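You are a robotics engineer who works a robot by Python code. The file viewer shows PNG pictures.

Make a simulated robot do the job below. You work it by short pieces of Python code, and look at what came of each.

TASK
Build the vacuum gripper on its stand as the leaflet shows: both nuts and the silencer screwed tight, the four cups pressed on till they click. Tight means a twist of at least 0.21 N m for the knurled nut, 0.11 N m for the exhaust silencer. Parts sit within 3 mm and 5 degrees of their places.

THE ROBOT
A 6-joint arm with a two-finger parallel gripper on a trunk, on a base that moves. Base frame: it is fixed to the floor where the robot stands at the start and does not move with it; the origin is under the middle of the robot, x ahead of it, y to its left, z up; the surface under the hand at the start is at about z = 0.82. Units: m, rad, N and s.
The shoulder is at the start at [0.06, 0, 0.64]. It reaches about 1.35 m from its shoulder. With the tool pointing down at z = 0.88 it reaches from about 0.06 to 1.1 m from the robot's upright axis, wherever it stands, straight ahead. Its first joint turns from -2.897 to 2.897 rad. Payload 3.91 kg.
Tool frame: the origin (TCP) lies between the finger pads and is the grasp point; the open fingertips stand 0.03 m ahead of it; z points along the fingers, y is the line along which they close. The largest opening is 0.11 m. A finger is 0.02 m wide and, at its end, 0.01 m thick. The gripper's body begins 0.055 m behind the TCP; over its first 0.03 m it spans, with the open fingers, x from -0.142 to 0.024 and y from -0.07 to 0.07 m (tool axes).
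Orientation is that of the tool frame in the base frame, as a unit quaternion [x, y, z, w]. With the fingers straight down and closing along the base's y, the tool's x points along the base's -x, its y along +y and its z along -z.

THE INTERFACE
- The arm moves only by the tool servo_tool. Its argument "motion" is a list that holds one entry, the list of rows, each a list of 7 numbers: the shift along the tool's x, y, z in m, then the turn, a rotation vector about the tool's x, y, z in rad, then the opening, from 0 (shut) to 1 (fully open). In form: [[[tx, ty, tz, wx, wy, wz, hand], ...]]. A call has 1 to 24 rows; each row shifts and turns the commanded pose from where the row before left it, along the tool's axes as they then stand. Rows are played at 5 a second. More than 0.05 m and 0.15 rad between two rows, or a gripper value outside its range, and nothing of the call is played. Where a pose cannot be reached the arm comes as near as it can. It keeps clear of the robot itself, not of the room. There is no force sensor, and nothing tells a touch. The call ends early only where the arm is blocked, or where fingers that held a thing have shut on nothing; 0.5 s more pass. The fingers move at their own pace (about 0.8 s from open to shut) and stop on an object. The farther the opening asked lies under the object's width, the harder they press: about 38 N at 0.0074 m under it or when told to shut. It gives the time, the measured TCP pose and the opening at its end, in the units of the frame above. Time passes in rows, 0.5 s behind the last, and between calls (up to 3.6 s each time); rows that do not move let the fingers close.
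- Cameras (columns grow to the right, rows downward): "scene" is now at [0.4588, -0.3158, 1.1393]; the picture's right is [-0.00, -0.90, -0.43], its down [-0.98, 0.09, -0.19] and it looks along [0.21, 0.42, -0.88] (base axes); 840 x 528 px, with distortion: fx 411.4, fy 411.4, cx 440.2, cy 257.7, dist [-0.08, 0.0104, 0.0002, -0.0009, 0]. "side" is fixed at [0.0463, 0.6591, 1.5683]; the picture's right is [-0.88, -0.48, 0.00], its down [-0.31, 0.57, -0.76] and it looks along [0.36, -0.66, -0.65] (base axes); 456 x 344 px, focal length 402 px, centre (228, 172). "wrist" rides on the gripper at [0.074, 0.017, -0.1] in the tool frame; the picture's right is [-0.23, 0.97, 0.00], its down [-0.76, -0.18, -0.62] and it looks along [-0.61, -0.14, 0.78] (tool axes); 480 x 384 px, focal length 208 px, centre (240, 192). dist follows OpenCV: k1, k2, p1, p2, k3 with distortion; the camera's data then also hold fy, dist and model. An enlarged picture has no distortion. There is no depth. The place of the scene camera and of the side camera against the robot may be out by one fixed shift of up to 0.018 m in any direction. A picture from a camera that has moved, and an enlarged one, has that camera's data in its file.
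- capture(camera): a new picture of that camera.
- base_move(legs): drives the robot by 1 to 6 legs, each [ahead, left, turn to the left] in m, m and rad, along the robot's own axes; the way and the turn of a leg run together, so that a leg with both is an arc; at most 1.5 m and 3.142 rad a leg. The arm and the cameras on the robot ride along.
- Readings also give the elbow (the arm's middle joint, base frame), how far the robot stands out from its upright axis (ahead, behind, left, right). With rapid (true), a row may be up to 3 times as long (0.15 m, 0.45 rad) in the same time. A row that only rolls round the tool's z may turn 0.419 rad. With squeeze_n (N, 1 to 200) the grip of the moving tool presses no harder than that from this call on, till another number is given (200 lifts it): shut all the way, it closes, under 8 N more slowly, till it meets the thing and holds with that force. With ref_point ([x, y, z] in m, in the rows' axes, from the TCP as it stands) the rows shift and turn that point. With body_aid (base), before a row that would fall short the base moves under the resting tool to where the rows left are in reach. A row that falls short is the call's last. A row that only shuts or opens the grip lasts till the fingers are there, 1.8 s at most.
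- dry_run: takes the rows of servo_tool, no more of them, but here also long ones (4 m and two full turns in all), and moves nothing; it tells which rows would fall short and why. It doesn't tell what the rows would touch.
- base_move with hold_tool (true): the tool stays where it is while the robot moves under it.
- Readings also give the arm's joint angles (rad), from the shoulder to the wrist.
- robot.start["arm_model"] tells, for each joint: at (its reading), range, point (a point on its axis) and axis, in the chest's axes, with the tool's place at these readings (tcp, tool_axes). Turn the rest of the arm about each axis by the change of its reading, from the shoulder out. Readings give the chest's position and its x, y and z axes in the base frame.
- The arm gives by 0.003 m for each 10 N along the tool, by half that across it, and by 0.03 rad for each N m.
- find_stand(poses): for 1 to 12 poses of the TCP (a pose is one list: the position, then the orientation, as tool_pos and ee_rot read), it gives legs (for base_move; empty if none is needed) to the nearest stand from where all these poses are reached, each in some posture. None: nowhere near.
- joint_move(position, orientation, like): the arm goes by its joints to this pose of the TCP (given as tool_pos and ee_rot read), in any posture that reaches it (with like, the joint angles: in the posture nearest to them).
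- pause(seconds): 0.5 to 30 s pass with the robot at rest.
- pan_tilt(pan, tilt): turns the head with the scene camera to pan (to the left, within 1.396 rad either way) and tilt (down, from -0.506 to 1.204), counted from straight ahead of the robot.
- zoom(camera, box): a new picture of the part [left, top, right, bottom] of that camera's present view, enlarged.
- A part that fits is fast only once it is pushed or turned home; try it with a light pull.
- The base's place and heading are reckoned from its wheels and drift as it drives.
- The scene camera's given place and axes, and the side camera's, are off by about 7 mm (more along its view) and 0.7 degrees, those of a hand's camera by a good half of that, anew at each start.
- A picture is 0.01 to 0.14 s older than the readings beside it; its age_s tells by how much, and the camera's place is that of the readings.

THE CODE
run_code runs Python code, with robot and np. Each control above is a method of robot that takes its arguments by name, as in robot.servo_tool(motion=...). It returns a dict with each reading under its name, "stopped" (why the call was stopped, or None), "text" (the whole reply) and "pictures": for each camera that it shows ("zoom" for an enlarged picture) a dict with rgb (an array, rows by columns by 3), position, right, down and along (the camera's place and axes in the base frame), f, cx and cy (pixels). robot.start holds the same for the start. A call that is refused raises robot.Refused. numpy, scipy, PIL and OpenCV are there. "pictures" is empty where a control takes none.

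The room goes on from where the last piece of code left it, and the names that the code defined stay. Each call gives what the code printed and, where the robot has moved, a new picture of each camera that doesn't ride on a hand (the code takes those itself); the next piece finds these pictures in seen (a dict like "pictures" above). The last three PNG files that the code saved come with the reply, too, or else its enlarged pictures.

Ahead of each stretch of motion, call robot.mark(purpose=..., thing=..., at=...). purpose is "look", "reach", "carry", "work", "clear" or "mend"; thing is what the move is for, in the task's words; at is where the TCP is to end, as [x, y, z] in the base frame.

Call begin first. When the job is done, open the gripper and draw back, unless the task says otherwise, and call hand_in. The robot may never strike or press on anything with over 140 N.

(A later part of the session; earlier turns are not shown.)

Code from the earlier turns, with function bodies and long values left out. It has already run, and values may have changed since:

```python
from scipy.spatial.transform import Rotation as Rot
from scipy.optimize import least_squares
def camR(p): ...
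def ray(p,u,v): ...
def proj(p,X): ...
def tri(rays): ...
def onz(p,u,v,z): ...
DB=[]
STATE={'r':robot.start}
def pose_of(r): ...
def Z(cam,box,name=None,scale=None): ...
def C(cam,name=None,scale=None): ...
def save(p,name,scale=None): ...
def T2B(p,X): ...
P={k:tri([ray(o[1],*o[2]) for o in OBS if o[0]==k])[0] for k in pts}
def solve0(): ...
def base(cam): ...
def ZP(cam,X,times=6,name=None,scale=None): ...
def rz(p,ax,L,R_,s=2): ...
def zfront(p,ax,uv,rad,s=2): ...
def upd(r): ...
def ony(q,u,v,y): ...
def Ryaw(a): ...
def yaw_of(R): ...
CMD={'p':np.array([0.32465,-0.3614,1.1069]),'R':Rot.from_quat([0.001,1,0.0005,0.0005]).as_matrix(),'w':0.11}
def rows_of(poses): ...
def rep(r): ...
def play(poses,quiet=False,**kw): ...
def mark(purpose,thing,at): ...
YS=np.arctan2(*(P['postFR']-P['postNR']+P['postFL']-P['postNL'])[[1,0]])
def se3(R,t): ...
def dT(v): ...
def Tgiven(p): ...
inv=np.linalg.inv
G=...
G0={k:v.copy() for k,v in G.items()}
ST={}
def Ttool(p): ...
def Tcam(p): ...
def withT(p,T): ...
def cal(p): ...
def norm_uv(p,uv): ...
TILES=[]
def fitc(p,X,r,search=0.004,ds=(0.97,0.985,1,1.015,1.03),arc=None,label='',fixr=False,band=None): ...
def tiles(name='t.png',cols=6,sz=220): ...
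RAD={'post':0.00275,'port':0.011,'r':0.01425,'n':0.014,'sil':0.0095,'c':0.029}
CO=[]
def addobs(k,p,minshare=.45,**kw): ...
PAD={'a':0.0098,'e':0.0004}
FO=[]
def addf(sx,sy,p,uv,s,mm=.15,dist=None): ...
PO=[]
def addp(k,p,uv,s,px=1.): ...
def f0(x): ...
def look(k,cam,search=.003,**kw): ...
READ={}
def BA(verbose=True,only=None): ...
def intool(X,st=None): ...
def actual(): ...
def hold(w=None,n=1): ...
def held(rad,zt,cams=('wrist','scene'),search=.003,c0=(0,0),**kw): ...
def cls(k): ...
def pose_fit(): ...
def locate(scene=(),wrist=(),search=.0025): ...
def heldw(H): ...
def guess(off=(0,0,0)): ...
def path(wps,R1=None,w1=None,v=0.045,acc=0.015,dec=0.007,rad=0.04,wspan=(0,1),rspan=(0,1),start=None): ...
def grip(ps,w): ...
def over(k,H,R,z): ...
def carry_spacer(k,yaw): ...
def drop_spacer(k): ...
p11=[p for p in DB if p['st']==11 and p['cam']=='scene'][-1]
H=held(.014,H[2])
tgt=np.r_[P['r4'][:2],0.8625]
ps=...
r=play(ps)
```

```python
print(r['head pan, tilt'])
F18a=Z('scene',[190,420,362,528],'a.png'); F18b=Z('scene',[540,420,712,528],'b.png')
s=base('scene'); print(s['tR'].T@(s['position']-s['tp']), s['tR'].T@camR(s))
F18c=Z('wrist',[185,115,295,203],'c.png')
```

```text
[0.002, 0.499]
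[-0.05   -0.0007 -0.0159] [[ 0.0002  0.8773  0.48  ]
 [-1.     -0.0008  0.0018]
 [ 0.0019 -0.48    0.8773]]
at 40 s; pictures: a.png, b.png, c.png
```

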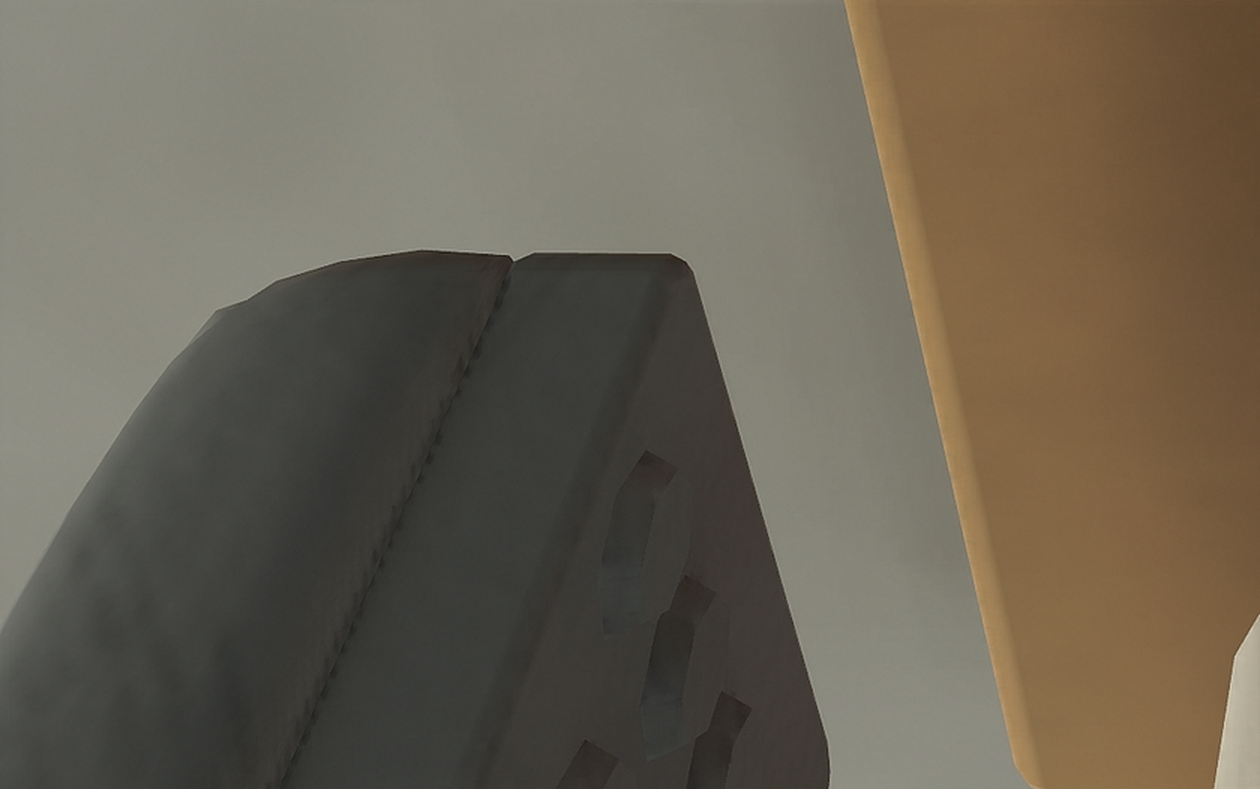

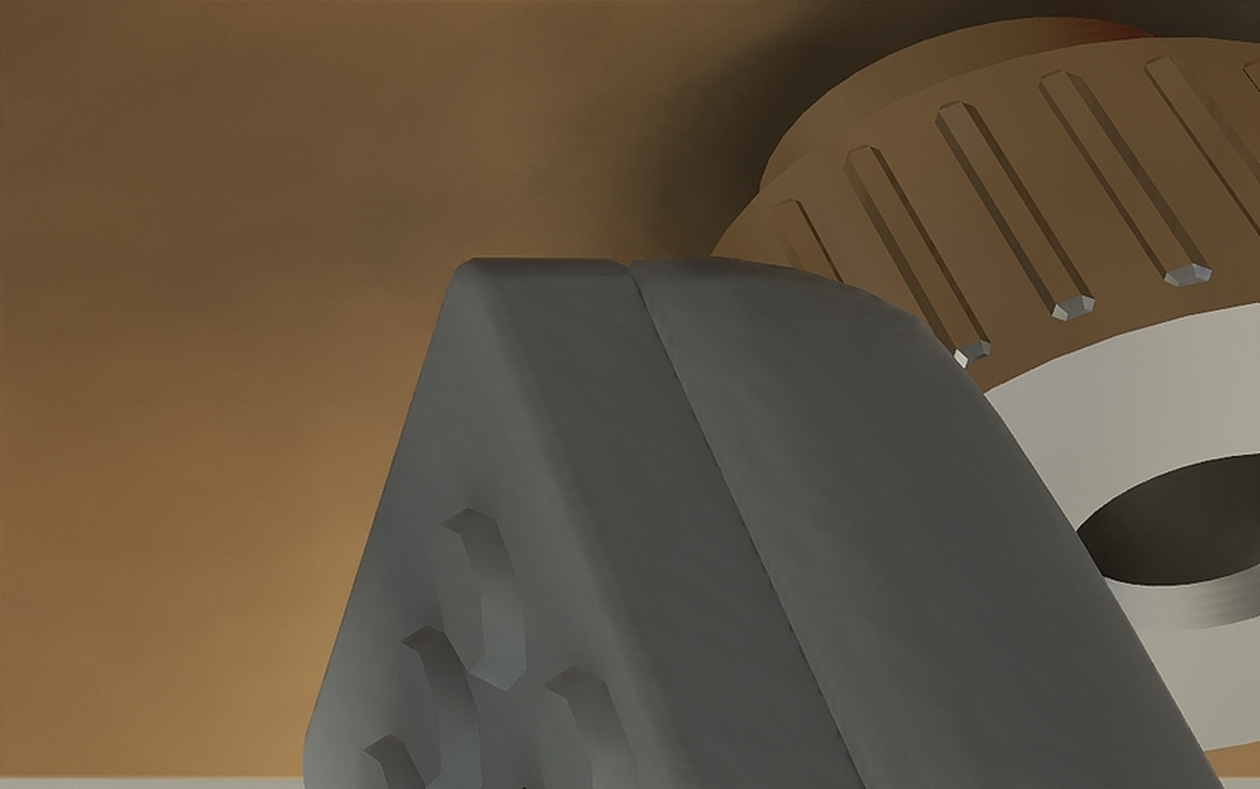

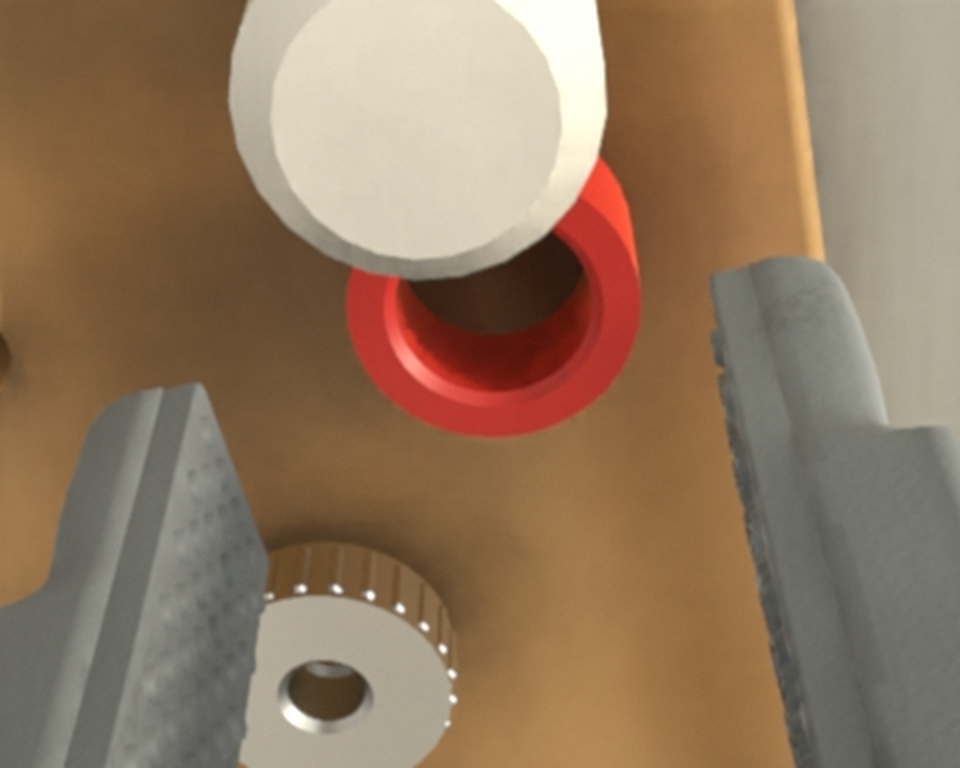

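```python
addf(-1,1,F18a,(688,254),1.5);addf(1,1,F18a,(833,760),1.5,.3);addf(-1,-1,F18b,(460,258),1.5);addf(1,-1,F18b,(300,750),1.5,.3)
addf(1,1,F18c,(709,274),2);addf(1,-1,F18c,(202,382),2)
SH=np.array([-.0055,-.005,0.])
def shifted(T,sh): T=T.copy(); T[:3,3]+=sh; return T
G['scene'][:3,3]-=Ryaw(YS).T@SH
def Tcam(p):
    if p['cam']=='side': return G['side']
    if p['cam']=='scene' and ('sc',p['st']) in G: return G[('sc',p['st'])]
    return shifted(Ttool(p)@G[p['cam']],SH if p['cam']=='scene' else 0)
def pose_fit():
    n=STATE['n']; ob=[o for o in CO if o[1]['st']==n and o[1]['cam']!='side']; T0=se3(*pose_of(STATE['r'])[::-1])
    def f(x):
        T=T0@dT(x); out=[x[:3]/.002,x[3:]/.001]
        for k,p,uv,rr,sg in ob:
            c=inv(shifted(T@G[p['cam']],SH if p['cam']=='scene' else 0))@np.r_[P[k],1]; out+=[(c[:2]/c[2]-uv)/sg,[(RAD[cls(k)]/c[2]-rr)/sg]]
        return np.concatenate(out)
    s_=least_squares(f,np.zeros(6),x_scale=1e-3,loss='soft_l1',f_scale=1.5); ST[n]=T0@dT(s_.x); return s_,ob
GROUPS=[['postFR','postNR','postFL','postNL'],['r1','r2','r3','r4'],['c1','c2','c3','c4'],['plNL','plFL','plNR'],['n1','n2'],['studF','studN']]
def BA(verbose=True):
    sts=sorted({o[1]['st'] for o in CO+PO if o[1]['cam']!='side' and ('sc',o[1]['st']) not in G}|{o[2]['st'] for o in FO}|{0})
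    for p in [o[1] for o in CO+PO]+[o[2] for o in FO]: READ.setdefault(p['st'],se3(p['tR'],p['tp']))
    for s_ in sts: ST.setdefault(s_,READ[s_].copy())
    gk=list(G); names=sorted({o[0] for o in CO+PO}); rk=list(RAD); fs=sorted({o[2]['st'] for o in FO})
    Gc={k:G[k].copy() for k in gk}; Sc={k:ST[k].copy() for k in sts}; Pc=np.array([P[n] for n in names]); Rc=np.array([RAD[k] for k in rk]); ex=np.array([PAD['a'],PAD['e'],SH[0],SH[1]]+[0]*len(fs))
    def key(p): return 'side' if p['cam']=='side' else ('sc',p['st']) if p['cam']=='scene' and ('sc',p['st']) in G else (p['cam'],p['st'])
    cams=list({key(o[1]) for o in CO+PO}); ci=np.array([cams.index(key(o[1])) for o in CO+PO]); pi=np.array([names.index(o[0]) for o in CO+PO])
    UV=np.array([o[2] for o in CO+PO]); SG=np.array([o[-1] for o in CO+PO]); RR=np.array([o[3] for o in CO]); ri=np.array([rk.index(cls(o[0])) for o in CO]); nc=len(CO)
    n6=6*(len(gk)+len(sts)); ne=len(ex)
    def un(x):
        v=x[:n6].reshape(-1,6); Rm=Rot.from_rotvec(v[:,:3]).as_matrix(); D=[se3(a,b) for a,b in zip(Rm,v[:,3:])]
        g={k:Gc[k]@D[i] for i,k in enumerate(gk)}; st={k:Sc[k]@D[len(gk)+i] for i,k in enumerate(sts)}
        return g,st,Pc+x[n6:n6+3*len(names)].reshape(-1,3),Rc+x[-ne-len(rk):-ne],ex+x[-ne:]
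    def dv(A,B,sr,stt):
        D=inv(B)@A; return np.r_[np.array([D[2,1]-D[1,2],D[0,2]-D[2,0],D[1,0]-D[0,1]])/2/sr,D[:3,3]/stt]
    def res(x):
        g,st,Q,rr,E=un(x); a,e=E[:2]; sh=np.r_[E[2:4],0]
        TC=np.array([g[k] if k in g else shifted(st[k[1]]@g[k[0]],sh if k[0]=='scene' else 0) for k in cams])[ci]
        c=np.einsum('nij,ni->nj',TC[:,:3,:3],Q[pi]-TC[:,:3,3])
        out=[((c[:,:2]/c[:,2:]-UV)/SG[:,None]).ravel(),(rr[ri]/c[:nc,2]-RR)/SG[:nc]]
        for sx,sy,p,uv,sg in FO:
            X=st[p['st']]@np.array([sx*a,sy*((p['w']+E[4+fs.index(p['st'])])/2+e),.03,1])
            T=g['side'] if p['cam']=='side' else shifted(st[p['st']]@g[p['cam']],sh if p['cam']=='scene' else 0)
            c=T[:3,:3].T@(X[:3]-T[:3,3]); out.append((c[:2]/c[2]-uv)/sg)
        for k in sts: out.append(dv(st[k],READ[k],.002,.001))
        for k in gk: out.append(dv(g[k],G0[k],.015,.01))
        for grp in GROUPS:
            z=np.array([Q[names.index(n)][2] for n in grp if n in names]); out.append((z-z.mean())/.00005)
        out+=[[(a-.0098)/.0004,(e-.0004)/.0004],E[4:]/.0004,(rr-Rc)/.001]
        return np.concatenate(out)
    s_=least_squares(res,np.zeros(n6+3*len(names)+len(rk)+ne),x_scale=1e-3,loss='soft_l1',f_scale=2,max_nfev=30)
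    g,st,Q,rr,E=un(s_.x); G.update(g); ST.update(st); P.update(dict(zip(names,Q))); RAD.update(zip(rk,rr)); PAD.update(a=E[0],e=E[1]); SH[:2]=E[2:4]
    if verbose:
        print('cost',round(s_.cost,1),'n',len(s_.fun),'unk',len(s_.x),{k:float(round(v*1e3,2)) for k,v in {**RAD,**PAD}.items()},E[2:]*1e3)
        for o,e_ in zip(CO+PO,s_.fun[:2*len(UV)].reshape(-1,2)):
            if np.abs(e_).max()>2: print(' big',o[0],o[1]['cam'],o[1]['st'],np.round(e_,1))
        print(' fingers',np.round(s_.fun[2*len(UV)+nc:][:2*len(FO)],1))
        for k in ('wrist','scene'): print(' ',k,G[k][:3,3],G[k][:3,2],G[k][:3,0])
BA()
for k in ('r4','n1'): look(k,'scene',.002)
BA(); tiles('a.png'); print(intool(P['r4'])*1e3, (actual()-CMD['p'])*1e3, ST[18][:3,2])
```

```text
cost 27.8 n 478 unk 171 {'post': 2.7, 'port': 11.05, 'r': 13.99, 'n': 14.02, 'sil': 9.43, 'c': 28.91, 'stud': 3.02, 'a': 9.62, 'e': 0.74} [-8.6256  2.1313  0.003  -0.1208  0.0849  0.1947]
 fingers [-0.   0.3  0.  -2.4  0.5 -0.4 -0.5 -0.3 -0.2 -0.   0.4  0.4 -0.4 -0.3  0.3  0.9  0.2 -0.3 -0.1  0.5  0.5  0.8  0.6 -0.2  0.  -1.2  0.3 -0.6  0.1 -0.4  0.6
 -0.3 -1.8  0.1  0.  -0.2  0.2  0.6 -0.  -0.3 -0.1  0.8 -0.3  0.4 -0.2 -0. ]
  wrist [ 0.0799  0.0188 -0.1061] [-0.6106 -0.1411  0.7793] [-0.2273  0.9738 -0.0017]
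  scene [-0.0555 -0.0076 -0.0043] [ 0.4775 -0.0023  0.8786] [-0.0063 -1.      0.0008]
r4 scene [-0.03 -0.06] r 14.0 0.97
n1 scene [-0.02 -0.01] r 13.99 0.95
cost 27.9 n 484 unk 171 {'post': 2.7, 'port': 11.05, 'r': 13.99, 'n': 14.01, 'sil': 9.43, 'c': 28.91, 'stud': 3.02, 'a': 9.62, 'e': 0.74} [-8.6207  2.1417  0.0054 -0.1253  0.0848  0.1965]
 fingers [-0.1  0.3  0.  -2.4  0.4 -0.4 -0.5 -0.3 -0.2 -0.   0.4  0.4 -0.4 -0.3  0.4  0.9  0.2 -0.3 -0.1  0.5  0.4  0.8  0.6 -0.2  0.  -1.2  0.3 -0.6  0.2 -0.4  0.6
 -0.3 -1.8  0.1 -0.  -0.2  0.2  0.6 -0.1 -0.3 -0.1  0.8 -0.3  0.4 -0.3 -0. ]
  wrist [ 0.0799  0.0188 -0.1061] [-0.6106 -0.1411  0.7793] [-0.2273  0.9738 -0.0017]
  scene [-0.0555 -0.0076 -0.0044] [ 0.4774 -0.0023  0.8787] [-0.0063 -1.      0.0008]
[ 0.2491  1.8103 49.9794] [1.0183 1.0043 1.1128] [ 0.0047  0.0003 -1.    ]
at 40 s; pictures: a.png
```

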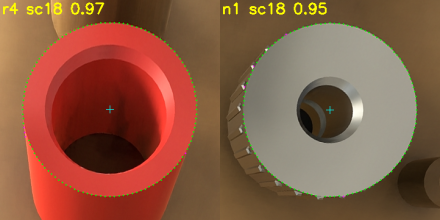

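```python
LOG={11:(np.array([0.4889,-0.0118,0.9590]),Ryaw(YS)),15:(np.array([0.4762,0.09115,0.9596]),Ryaw(YS)),18:(CMD['p'].copy(),CMD['R'])}
_play=play
def play(*a,**k):
    r=_play(*a,**k); LOG[STATE['n']]=(CMD['p'].copy(),CMD['R'].copy()); return r
d=np.r_[P['r4'][:2],0.8625]-actual()
r=play(grip(path([CMD['p']+d],v=.02,acc=.01),0.))
H=held(.014,.019); 
assert abs(H[2]-.019)<.002 and r['width']>.025
carry_spacer('postNL',YS+np.pi/2)
locate(['studF'],['postFR','postNR','postNL','postFL','studF','studN']); H=held(.014,H[2]); print('err',(heldw(H)-P['postNL'])*1e3); tiles('a.png',6)
C('wrist','b.png')
for k in LOG:
    if k in ST: print(k,np.round((ST[k][:3,3]-LOG[k][0])*1e3,2),np.round(Rot.from_matrix(ST[k][:3,:3]@LOG[k][1].T).as_rotvec()*1e3,1))
```

```text
t 42.1 pos [ 0.424  -0.3551  0.8629] yaw 1.7024 w 0.0269 | meas-cmd mm [ 1.5  -0.06  1.51] mrad [ 1.7 -4.1  1.5] J7 -2.478 stopped: None
 held wrist [-0.72 -0.14 19.  ] r 14.05 share 0.4 by size [-0.43 -0.07 18.54]
 held scene [-0.61 -0.49 19.  ] r 13.66 share 0.08 by size [ 0.82 -0.52 19.58]
 held tri [-0.72 -0.32 18.98] 0.18
19
t 46.2 pos [0.4015 0.0832 0.9597] yaw 1.7024 w 0.0269 | meas-cmd mm [-0.53  1.53  0.22] mrad [ 1.7 -4.1  1.5] J7 -1.464 stopped: None
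 located [0.4012 0.0822 0.9597] -cmd [-0.83  0.52  0.24] -read [-0.31 -1.01  0.03] z axis mrad [3.2 0.3] yaw 1.7016 res {'postFRw': 0.2, 'postNLw': 0.4, 'postFLw': 0.5, 'studFw': 0.3, 'studNw': 0.4}
 held wrist [-0.7  -0.09 18.98] r 13.98 share 0.68 by size [-0.79 -0.11 19.12]
 held scene [ 1.76 -0.41 18.98] r 14.15 share 0.1 by size [ 1.1  -0.4  18.73]
 held tri [-0.23 -0.18 18.24] 0.2
err [-0.8506  0.0262  6.8526]
11 [-0.01  0.61  1.35] [1.3 0.4 2.3]
15 [-0.43  0.72  0.46] [0.4 0.2 1.9]
18 [1.02 1.   1.11] [ 0.3 -4.7  1.7]
20 [-0.83  0.52  0.24] [ 0.3 -3.2  0.7]
at 46 s; pictures: scene, side, a.png, b.png
```

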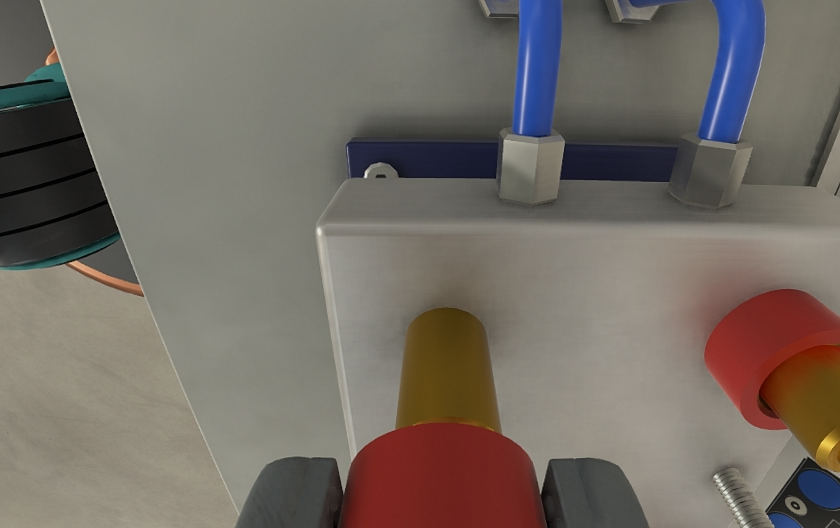

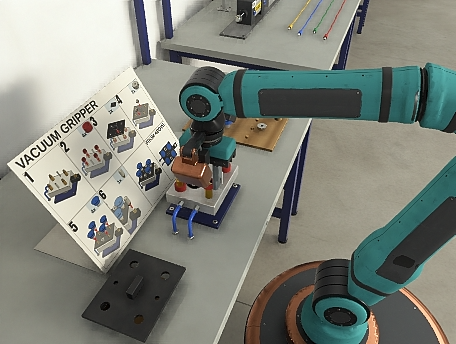

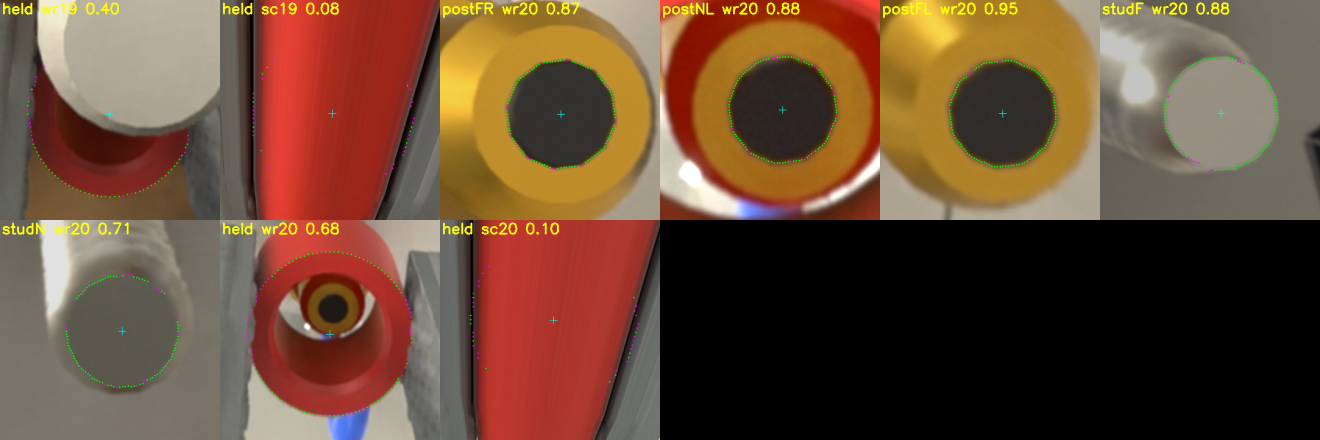

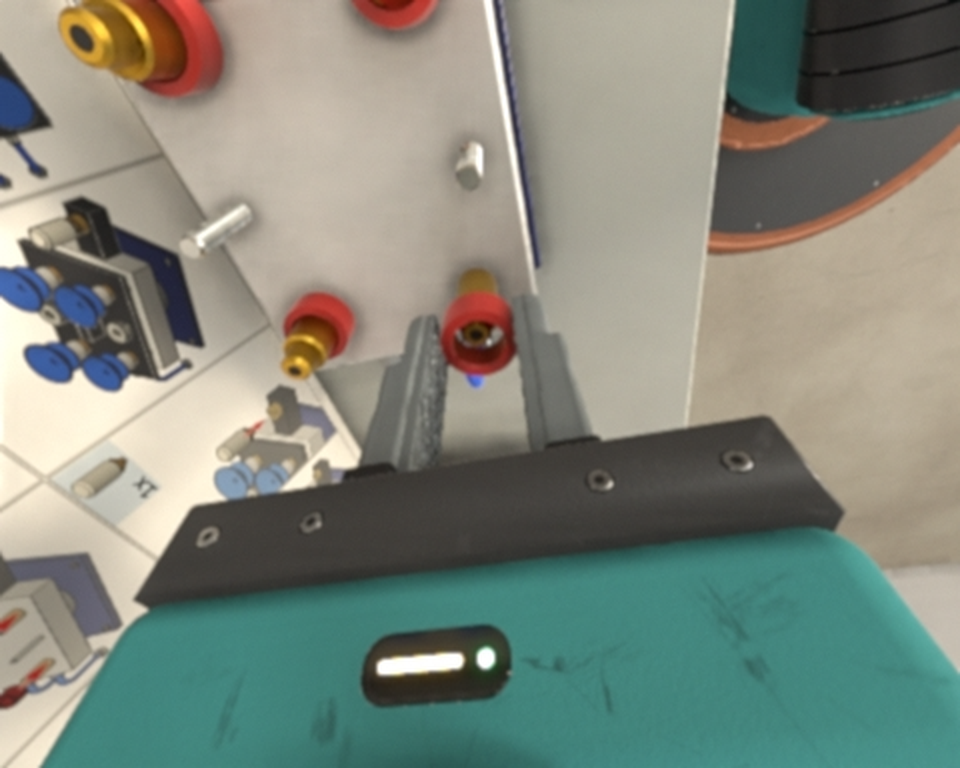

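```python
H=np.array([-.0007,-.00005,.019])
CMD['p']=actual().copy(); CMD['R']=Rot.from_rotvec([0,0,.002]).as_matrix()@CMD['R']
drop_spacer('postNL'); ZP('side',P['postNL']-[0,0,.03],8,'c.png')
mark('clear','spacer',np.r_[CMD['p'][:2],0.98]); play(hold(0.042),quiet=True)
PC=(P['plFL']+P['plNR'])/2; YP=np.arctan2(*(P['plFL']-P['plNL'])[[1,0]]); print(PC,YP,np.arctan2(*(P['plNL']-P['plNR'])[[1,0]])-np.pi/2)
tgt=np.r_[PC[:2],0.884]; mark('reach','plate',tgt)
r=play(path([np.r_[CMD['p'][:2],0.995],np.r_[tgt[:2],0.985],tgt+[0,0,.04]],Ryaw(YP+np.pi/2),0.036,rad=[(.025,.07),(.09,.05)],wspan=(.3,.6))); guess(); TILES.clear()
C('wrist','b.png')
```

```text
t 47.7 pos [0.4026 0.0819 0.9279] yaw 1.7024 w 0.0269 | meas-cmd mm [0.37 0.18 0.4 ] mrad [ 1.5 -1.3 -0.5] J7 -1.466 stopped: None
 held scene [ 1.76 -0.37 19.  ] r 14.22 share 0.07 by size [ 0.82 -0.35 18.64]
[0.4156 0.3433 0.8512] 0.1300508161921089 0.13357270756826556
t 52.1 pos [0.4164 0.3419 0.9225] yaw 1.7009 w 0.0365 | meas-cmd mm [ 0.76 -1.4  -1.5 ] mrad [-2.6 -3.   0.1] J7 -0.93 stopped: None
at 52 s; pictures: scene, side, c.png, b.png
```

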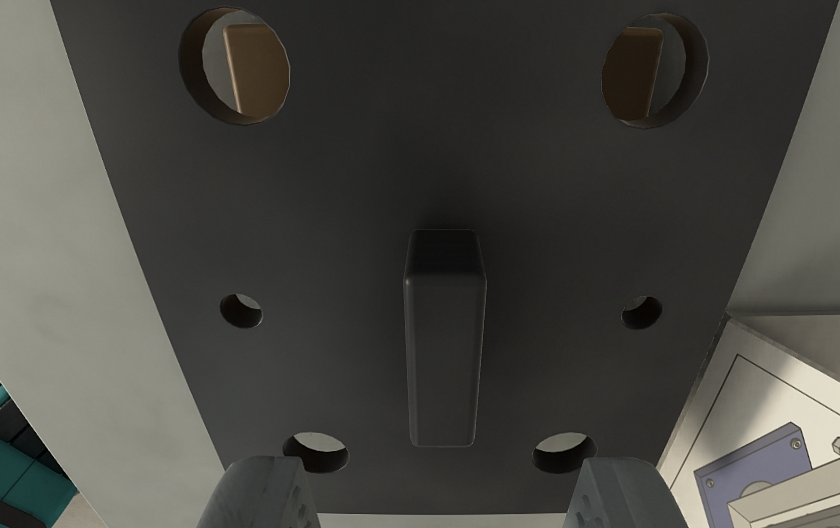

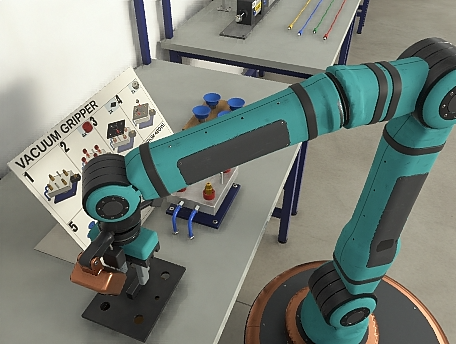

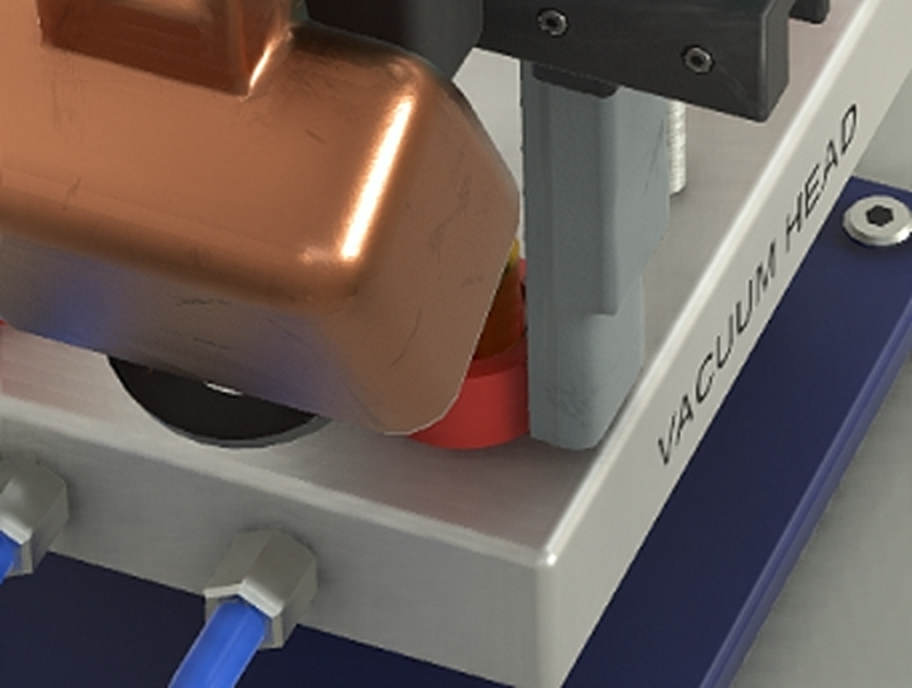

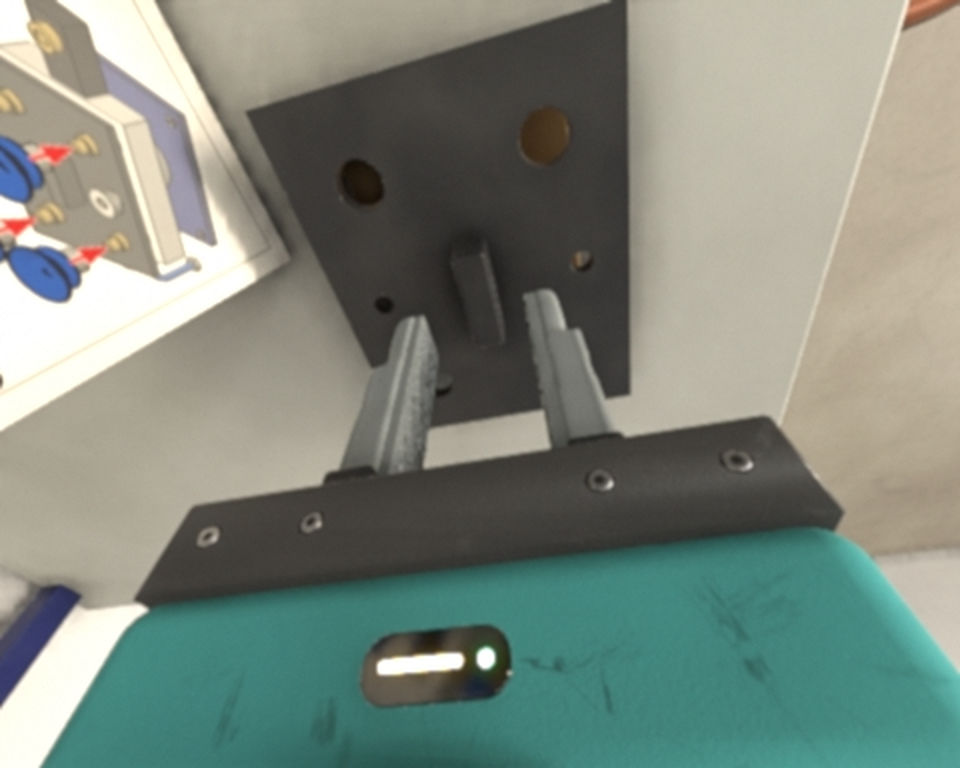

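```python
HOLES={'FR':(.037,-.052,.0098),'NR':(-.037,-.052,.0098),'FL':(.037,.052,.0098),'NL':(-.037,.052,.0098),'sF':(.047,0,.0048),'sN':(-.047,0,.0048)}
def zoomfor(cam,X,rad,search):
    b=base(cam); T=Tcam(b); c=T[:3,:3].T@(X-T[:3,3])
    if c[2]<.02: return
    rpx=(rad*1.2+search+.003)*b['f']/c[2]*np.linalg.norm(c)/c[2]
    return ZP(cam,X,float(np.clip(b['rgb'].shape[0]/2/rpx,1.3,6)))
def plate_fit(Tp,use,search=.003,minshare=.35):
    ob=[]
    for cam,ks in use.items():
        for k in ks:
            x,y,rad=HOLES[k]; X=(Tp@[x,y,0,1])[:3]; p=zoomfor(cam,X,rad,search)
            if p is None: continue
            p=dict(p); p['rgb']=np.clip(255*(p['rgb']/110.)**.8,0,255)
            o=fitc(p,X,rad,search=search,label=k)
            if o is None or o[2]<minshare: continue
            T=Tcam(p); c=T[:3,:3].T@(o[0]-T[:3,3]); ob.append((k,cam,T,c[:2]/c[2],np.hypot(.5/p['f'],.00006/c[2]),o[1]))
    def f(x):
        out=[x[:3]/.02]
        for k,cam,T,uv,sg,_ in ob:
            c=inv(T)@Tp@dT(x)@[*HOLES[k][:2],0,1]; out.append((c[:2]/c[2]-uv)/sg)
        return np.concatenate(out)
    s_=least_squares(f,np.zeros(6),x_scale=1e-3,loss='soft_l1',f_scale=1.5)
    print({o[0]+o[1][0]:(float(round(np.abs(e).max(),1)),float(round(o[-1]*1e3,2))) for o,e in zip(ob,s_.fun[3:].reshape(-1,2))})
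    return Tp@dT(s_.x)
Tp=se3(Rot.from_euler('z',YP).as_matrix(),PC)
use={'scene':list(HOLES),'wrist':['FR','NR','sF','sN']}
Tp=plate_fit(Tp,use); TILES.clear(); Tp=plate_fit(Tp,use,.001); tiles('a.png',5)
print(Tp[:3,3],Rot.from_matrix(Tp[:3,:3]).as_rotvec()); Ttp=inv(ST[STATE['n']])@Tp; print(Ttp)
SC=np.mean([P[k] for k in ('postFR','postNR','postFL','postNL')],0); YS=np.arctan2(*(P['postFL']-P['postFR']+P['postNL']-P['postNR'])[[1,0]])-np.pi/2; print(SC,YS)
for k in ('postFR','postNR','postFL','postNL','studF','studN','port'): print(k,Rot.from_euler('z',-YS).apply(P[k]-SC)*1e3)
```

```text
{'FRs': (0.7, 9.52), 'NRs': (0.8, 9.88), 'FLs': (1.1, 9.57), 'NLs': (1.9, 9.93), 'sFs': (0.5, 4.79), 'sNs': (2.5, 4.77), 'FRw': (2.8, 9.47), 'sFw': (1.6, 4.9), 'sNw': (2.8, 4.99)}
{'FRs': (1.2, 9.59), 'NRs': (0.7, 9.91), 'FLs': (1.8, 9.64), 'sFs': (0.8, 4.82), 'sNs': (2.3, 4.8), 'FRw': (2.4, 9.52), 'NRw': (2.6, 9.95), 'sFw': (1.5, 4.91), 'sNw': (0.6, 4.85)}
[0.416  0.345  0.8508] [-0.0016  0.0033  0.128 ]
[[ 0.0021 -1.      0.0016 -0.0025]
 [-1.     -0.0021 -0.006  -0.0002]
 [ 0.006  -0.0016 -1.      0.0726]
 [ 0.      0.      0.      1.    ]]
[0.4456 0.0357 0.9346] 0.1295764940898061
postFR [ 36.9162 -51.914    0.0013]
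postNR [-36.9162 -51.9036   0.0009]
postFL [36.9162 51.8781 -0.0089]
postNL [-36.9162  51.9395   0.0068]
studF [46.9372 -0.0166 -2.2025]
studN [-46.912    0.0643  -2.2014]
port [   0.002  -124.7602  -34.1221]
at 52 s; pictures: a.png
```

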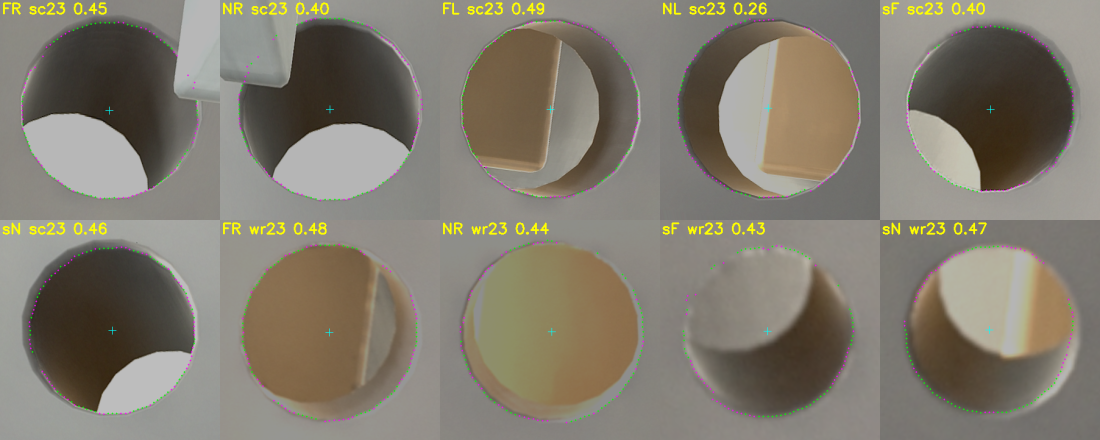

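```python
CMD['p']=actual().copy(); CMD['R']=Rot.from_rotvec([.0005,-.002,0]).as_matrix()@CMD['R']
tgt=np.r_[Tp[:2,3],Tp[2,3]+.0335]; mark('reach','plate',tgt)
r=play(grip(path([tgt],Ryaw(YP-.002+np.pi/2),v=.02,acc=.01),0.),squeeze_n=200); guess()
Tp=plate_fit(Tp,{'scene':['FL','NL','sF','sN'],'wrist':['FR','NR','sF','sN','NL']}); tiles('a.png',5)
Ttp=inv(ST[STATE['n']])@Tp; print(Ttp); C('wrist','b.png')
```

```text
t 54.2 pos [0.4149 0.3459 0.8856] yaw 1.7009 w 0.0137 | meas-cmd mm [-1.15  0.86  1.28] mrad [-4.  -4.5  2.1] J7 -0.927 stopped: None
{'NLs': (1.0, 9.74), 'sFs': (0.3, 4.67), 'sNs': (1.0, 4.99), 'FRw': (2.6, 9.51), 'NRw': (1.3, 9.69), 'sFw': (1.2, 4.87), 'sNw': (1.2, 4.88), 'NLw': (2.6, 9.73)}
[[ 0.0011 -1.     -0.0022  0.0007]
 [-1.     -0.0011 -0.0043  0.0001]
 [ 0.0043  0.0022 -1.      0.0342]
 [ 0.      0.      0.      1.    ]]
at 54 s; pictures: scene, side, a.png, b.png
```

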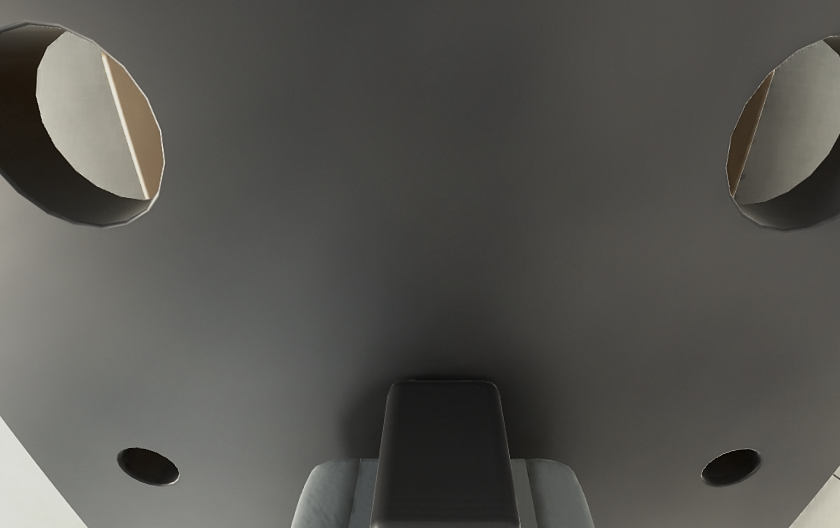

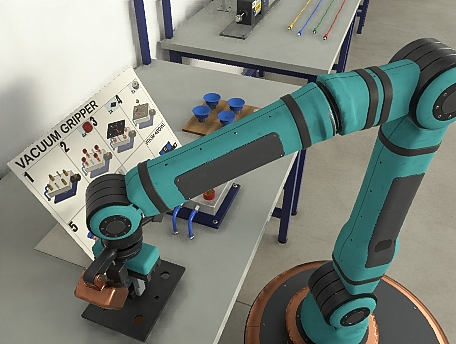

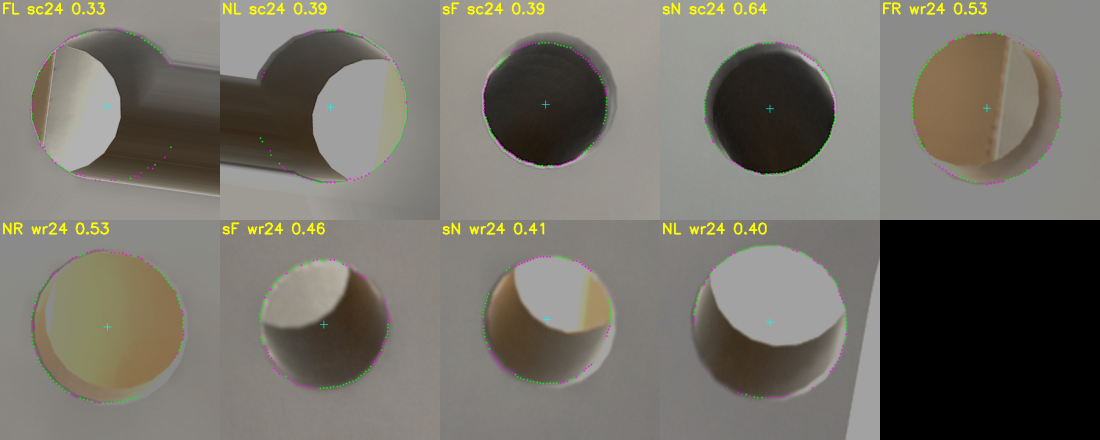

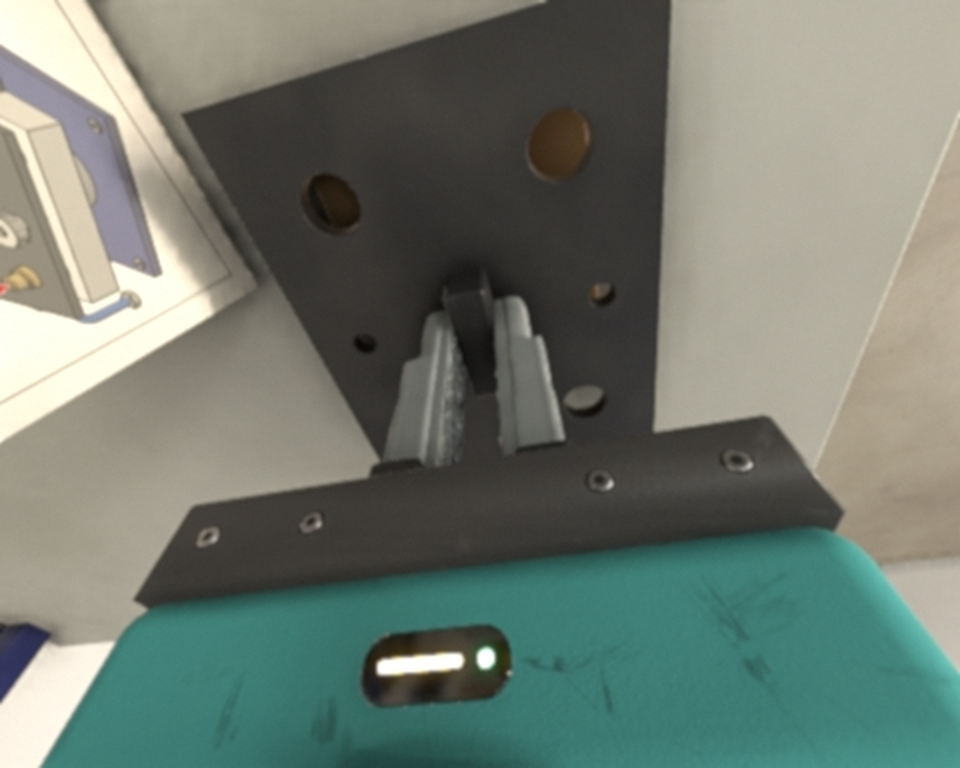

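```python
R=Ryaw(YS+np.pi/2-.001); tgt=np.r_[(SC-R@Ttp[:3,3])[:2],0.981]; mark('carry','plate',np.r_[tgt[:2],.951])
ps=path([np.r_[CMD['p'][:2],1.005],np.r_[tgt[:2],1.01],tgt],R,v=.04,acc=.008,dec=.005,rad=[(.08,.07),(.06,.02)]); print(len(ps))
r=play(ps); guess()
locate([],['postFR','postNR','port','c1']); 
Tp=plate_fit(ST[STATE['n']]@Ttp,{'scene':['FL','NL','sF','sN'],'wrist':['FR','NR','sF','sN','NL']},.0015); tiles('a.png',5)
Ttp=inv(ST[STATE['n']])@Tp; print(Ttp); print('plate-stand',(Tp[:3,3]-SC)*1e3,(Rot.from_matrix(Tp[:3,:3]).as_rotvec()-[0,0,YS])*1e3); C('wrist','b.png')
```

```text
17
t 58.7 pos [0.4445 0.0377 0.9825] yaw 1.7009 w 0.0137 | meas-cmd mm [-1.11  1.34  1.5 ] mrad [-2.6 -3.   1.6] J7 -1.602 stopped: None
 located [0.4447 0.0365 0.9819] -cmd [-0.86  0.14  0.87] -read [ 0.25 -1.2  -0.63] z axis mrad [ 3.1 -2.7] yaw 1.7013 res {'postFRw': 0.4, 'postNRw': 0.1}
{'sNs': (1.5, 5.02), 'FRw': (3.0, 9.65), 'NRw': (1.4, 9.81), 'sFw': (2.0, 4.89), 'sNw': (2.4, 4.87), 'NLw': (1.0, 9.76)}
[[-0.0011 -1.     -0.0033  0.0005]
 [-0.9999  0.0012 -0.0129 -0.0001]
 [ 0.0129  0.0032 -0.9999  0.0346]
 [ 0.      0.      0.      1.    ]]
plate-stand [-0.5619  0.2355 12.6644] [-6.9758  9.8249  2.032 ]
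at 59 s; pictures: scene, side, a.png, b.png
```

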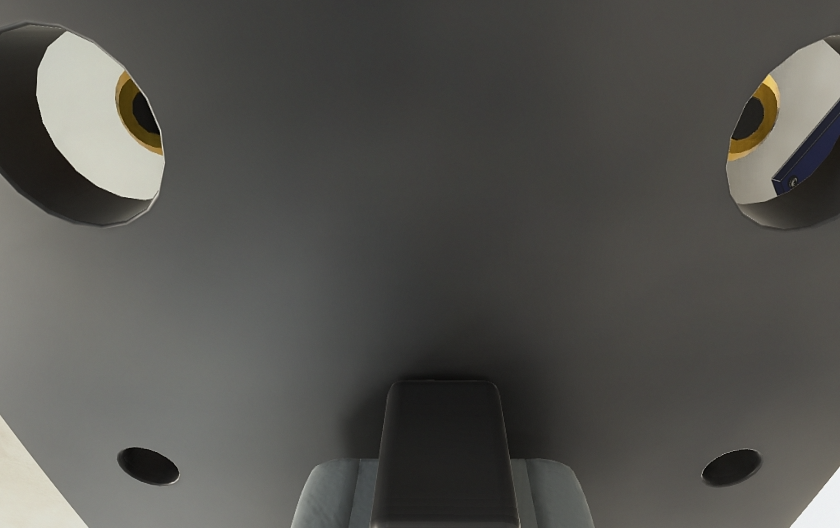

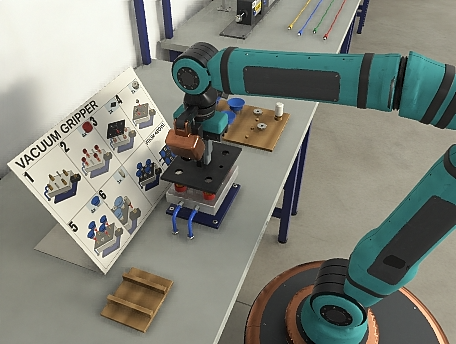

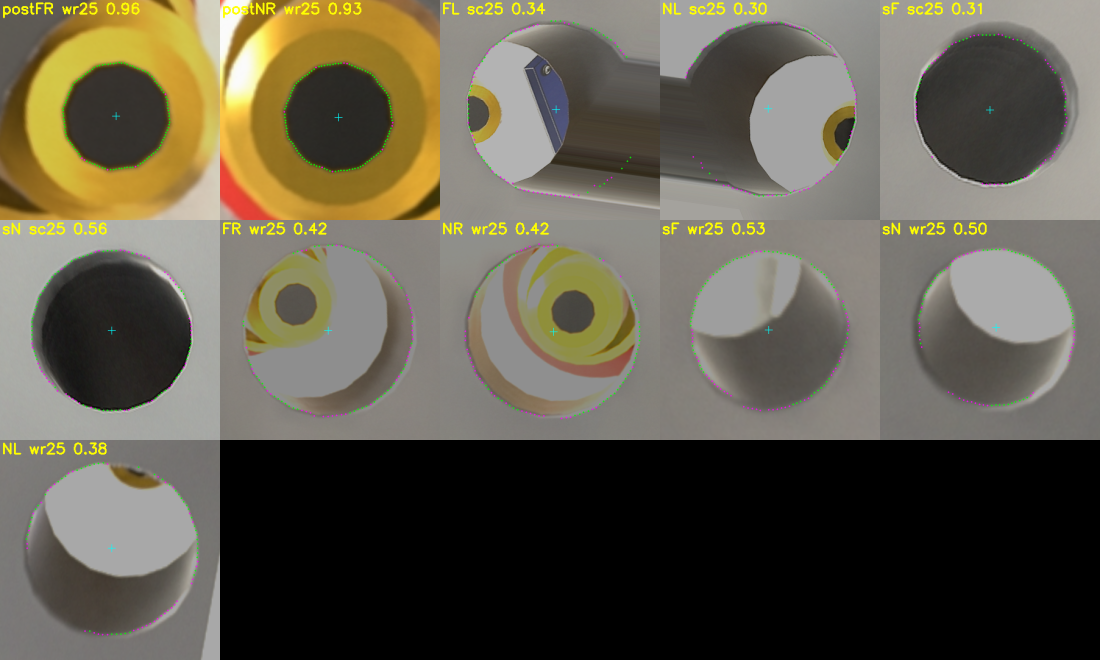

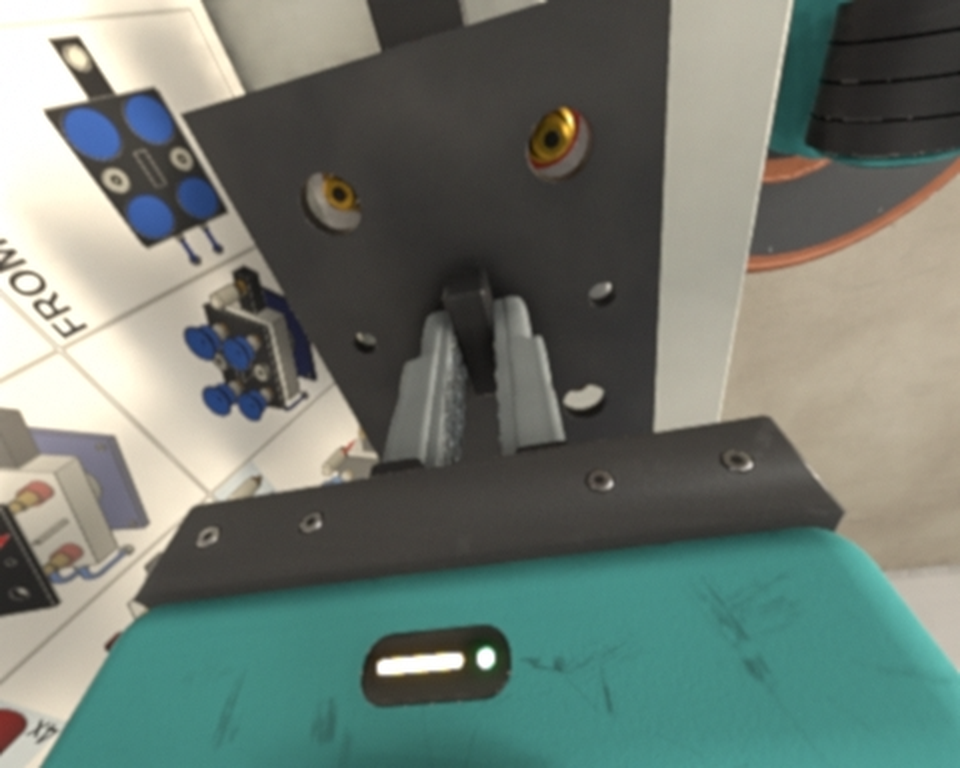

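```python
p1=CMD['p']+[.0007,-.0001,-.004]; p2=np.r_[p1[:2],0.9502]
r=play(path([p1,p2],v=.007,acc=.003,dec=.003,rad=.002)); guess()
locate(['postFL','postNL','studF','studN'],['postFR','postNR','studF','studN','postNL']); 
Tp=plate_fit(ST[STATE['n']]@Ttp,{'scene':['sF','sN'],'wrist':['FR','NR','sF','sN']},.0015,.25); tiles('a.png',5)
print(Tp[:3,3]); C('wrist','b.png'); Dpl=ZP('side',SC-[0,0,.02],4,'c.png')
```

```text
t 60.4 pos [0.4456 0.037  0.9515] yaw 1.7009 w 0.0137 | meas-cmd mm [-0.71  0.74  1.3 ] mrad [-2.6 -3.   1.6] J7 -1.602 stopped: None
 located [0.4459 0.0368 0.9509] -cmd [-0.43  0.5   0.74] -read [ 0.28 -0.24 -0.56] z axis mrad [ 2.7 -2.6] yaw 1.7015 res {'postFRw': 0.1, 'postNRw': 0.2, 'studFw': 0.5, 'studNw': 0.2, 'postNLw': 0.5}
{'sFs': (0.5, 4.97), 'sNs': (0.9, 4.75), 'FRw': (0.5, 9.46), 'NRw': (6.2, 9.42), 'sFw': (5.4, 4.67), 'sNw': (2.4, 4.96)}
[0.446  0.0359 0.9167]
at 60 s; pictures: scene, side, a.png, b.png, c.png
```

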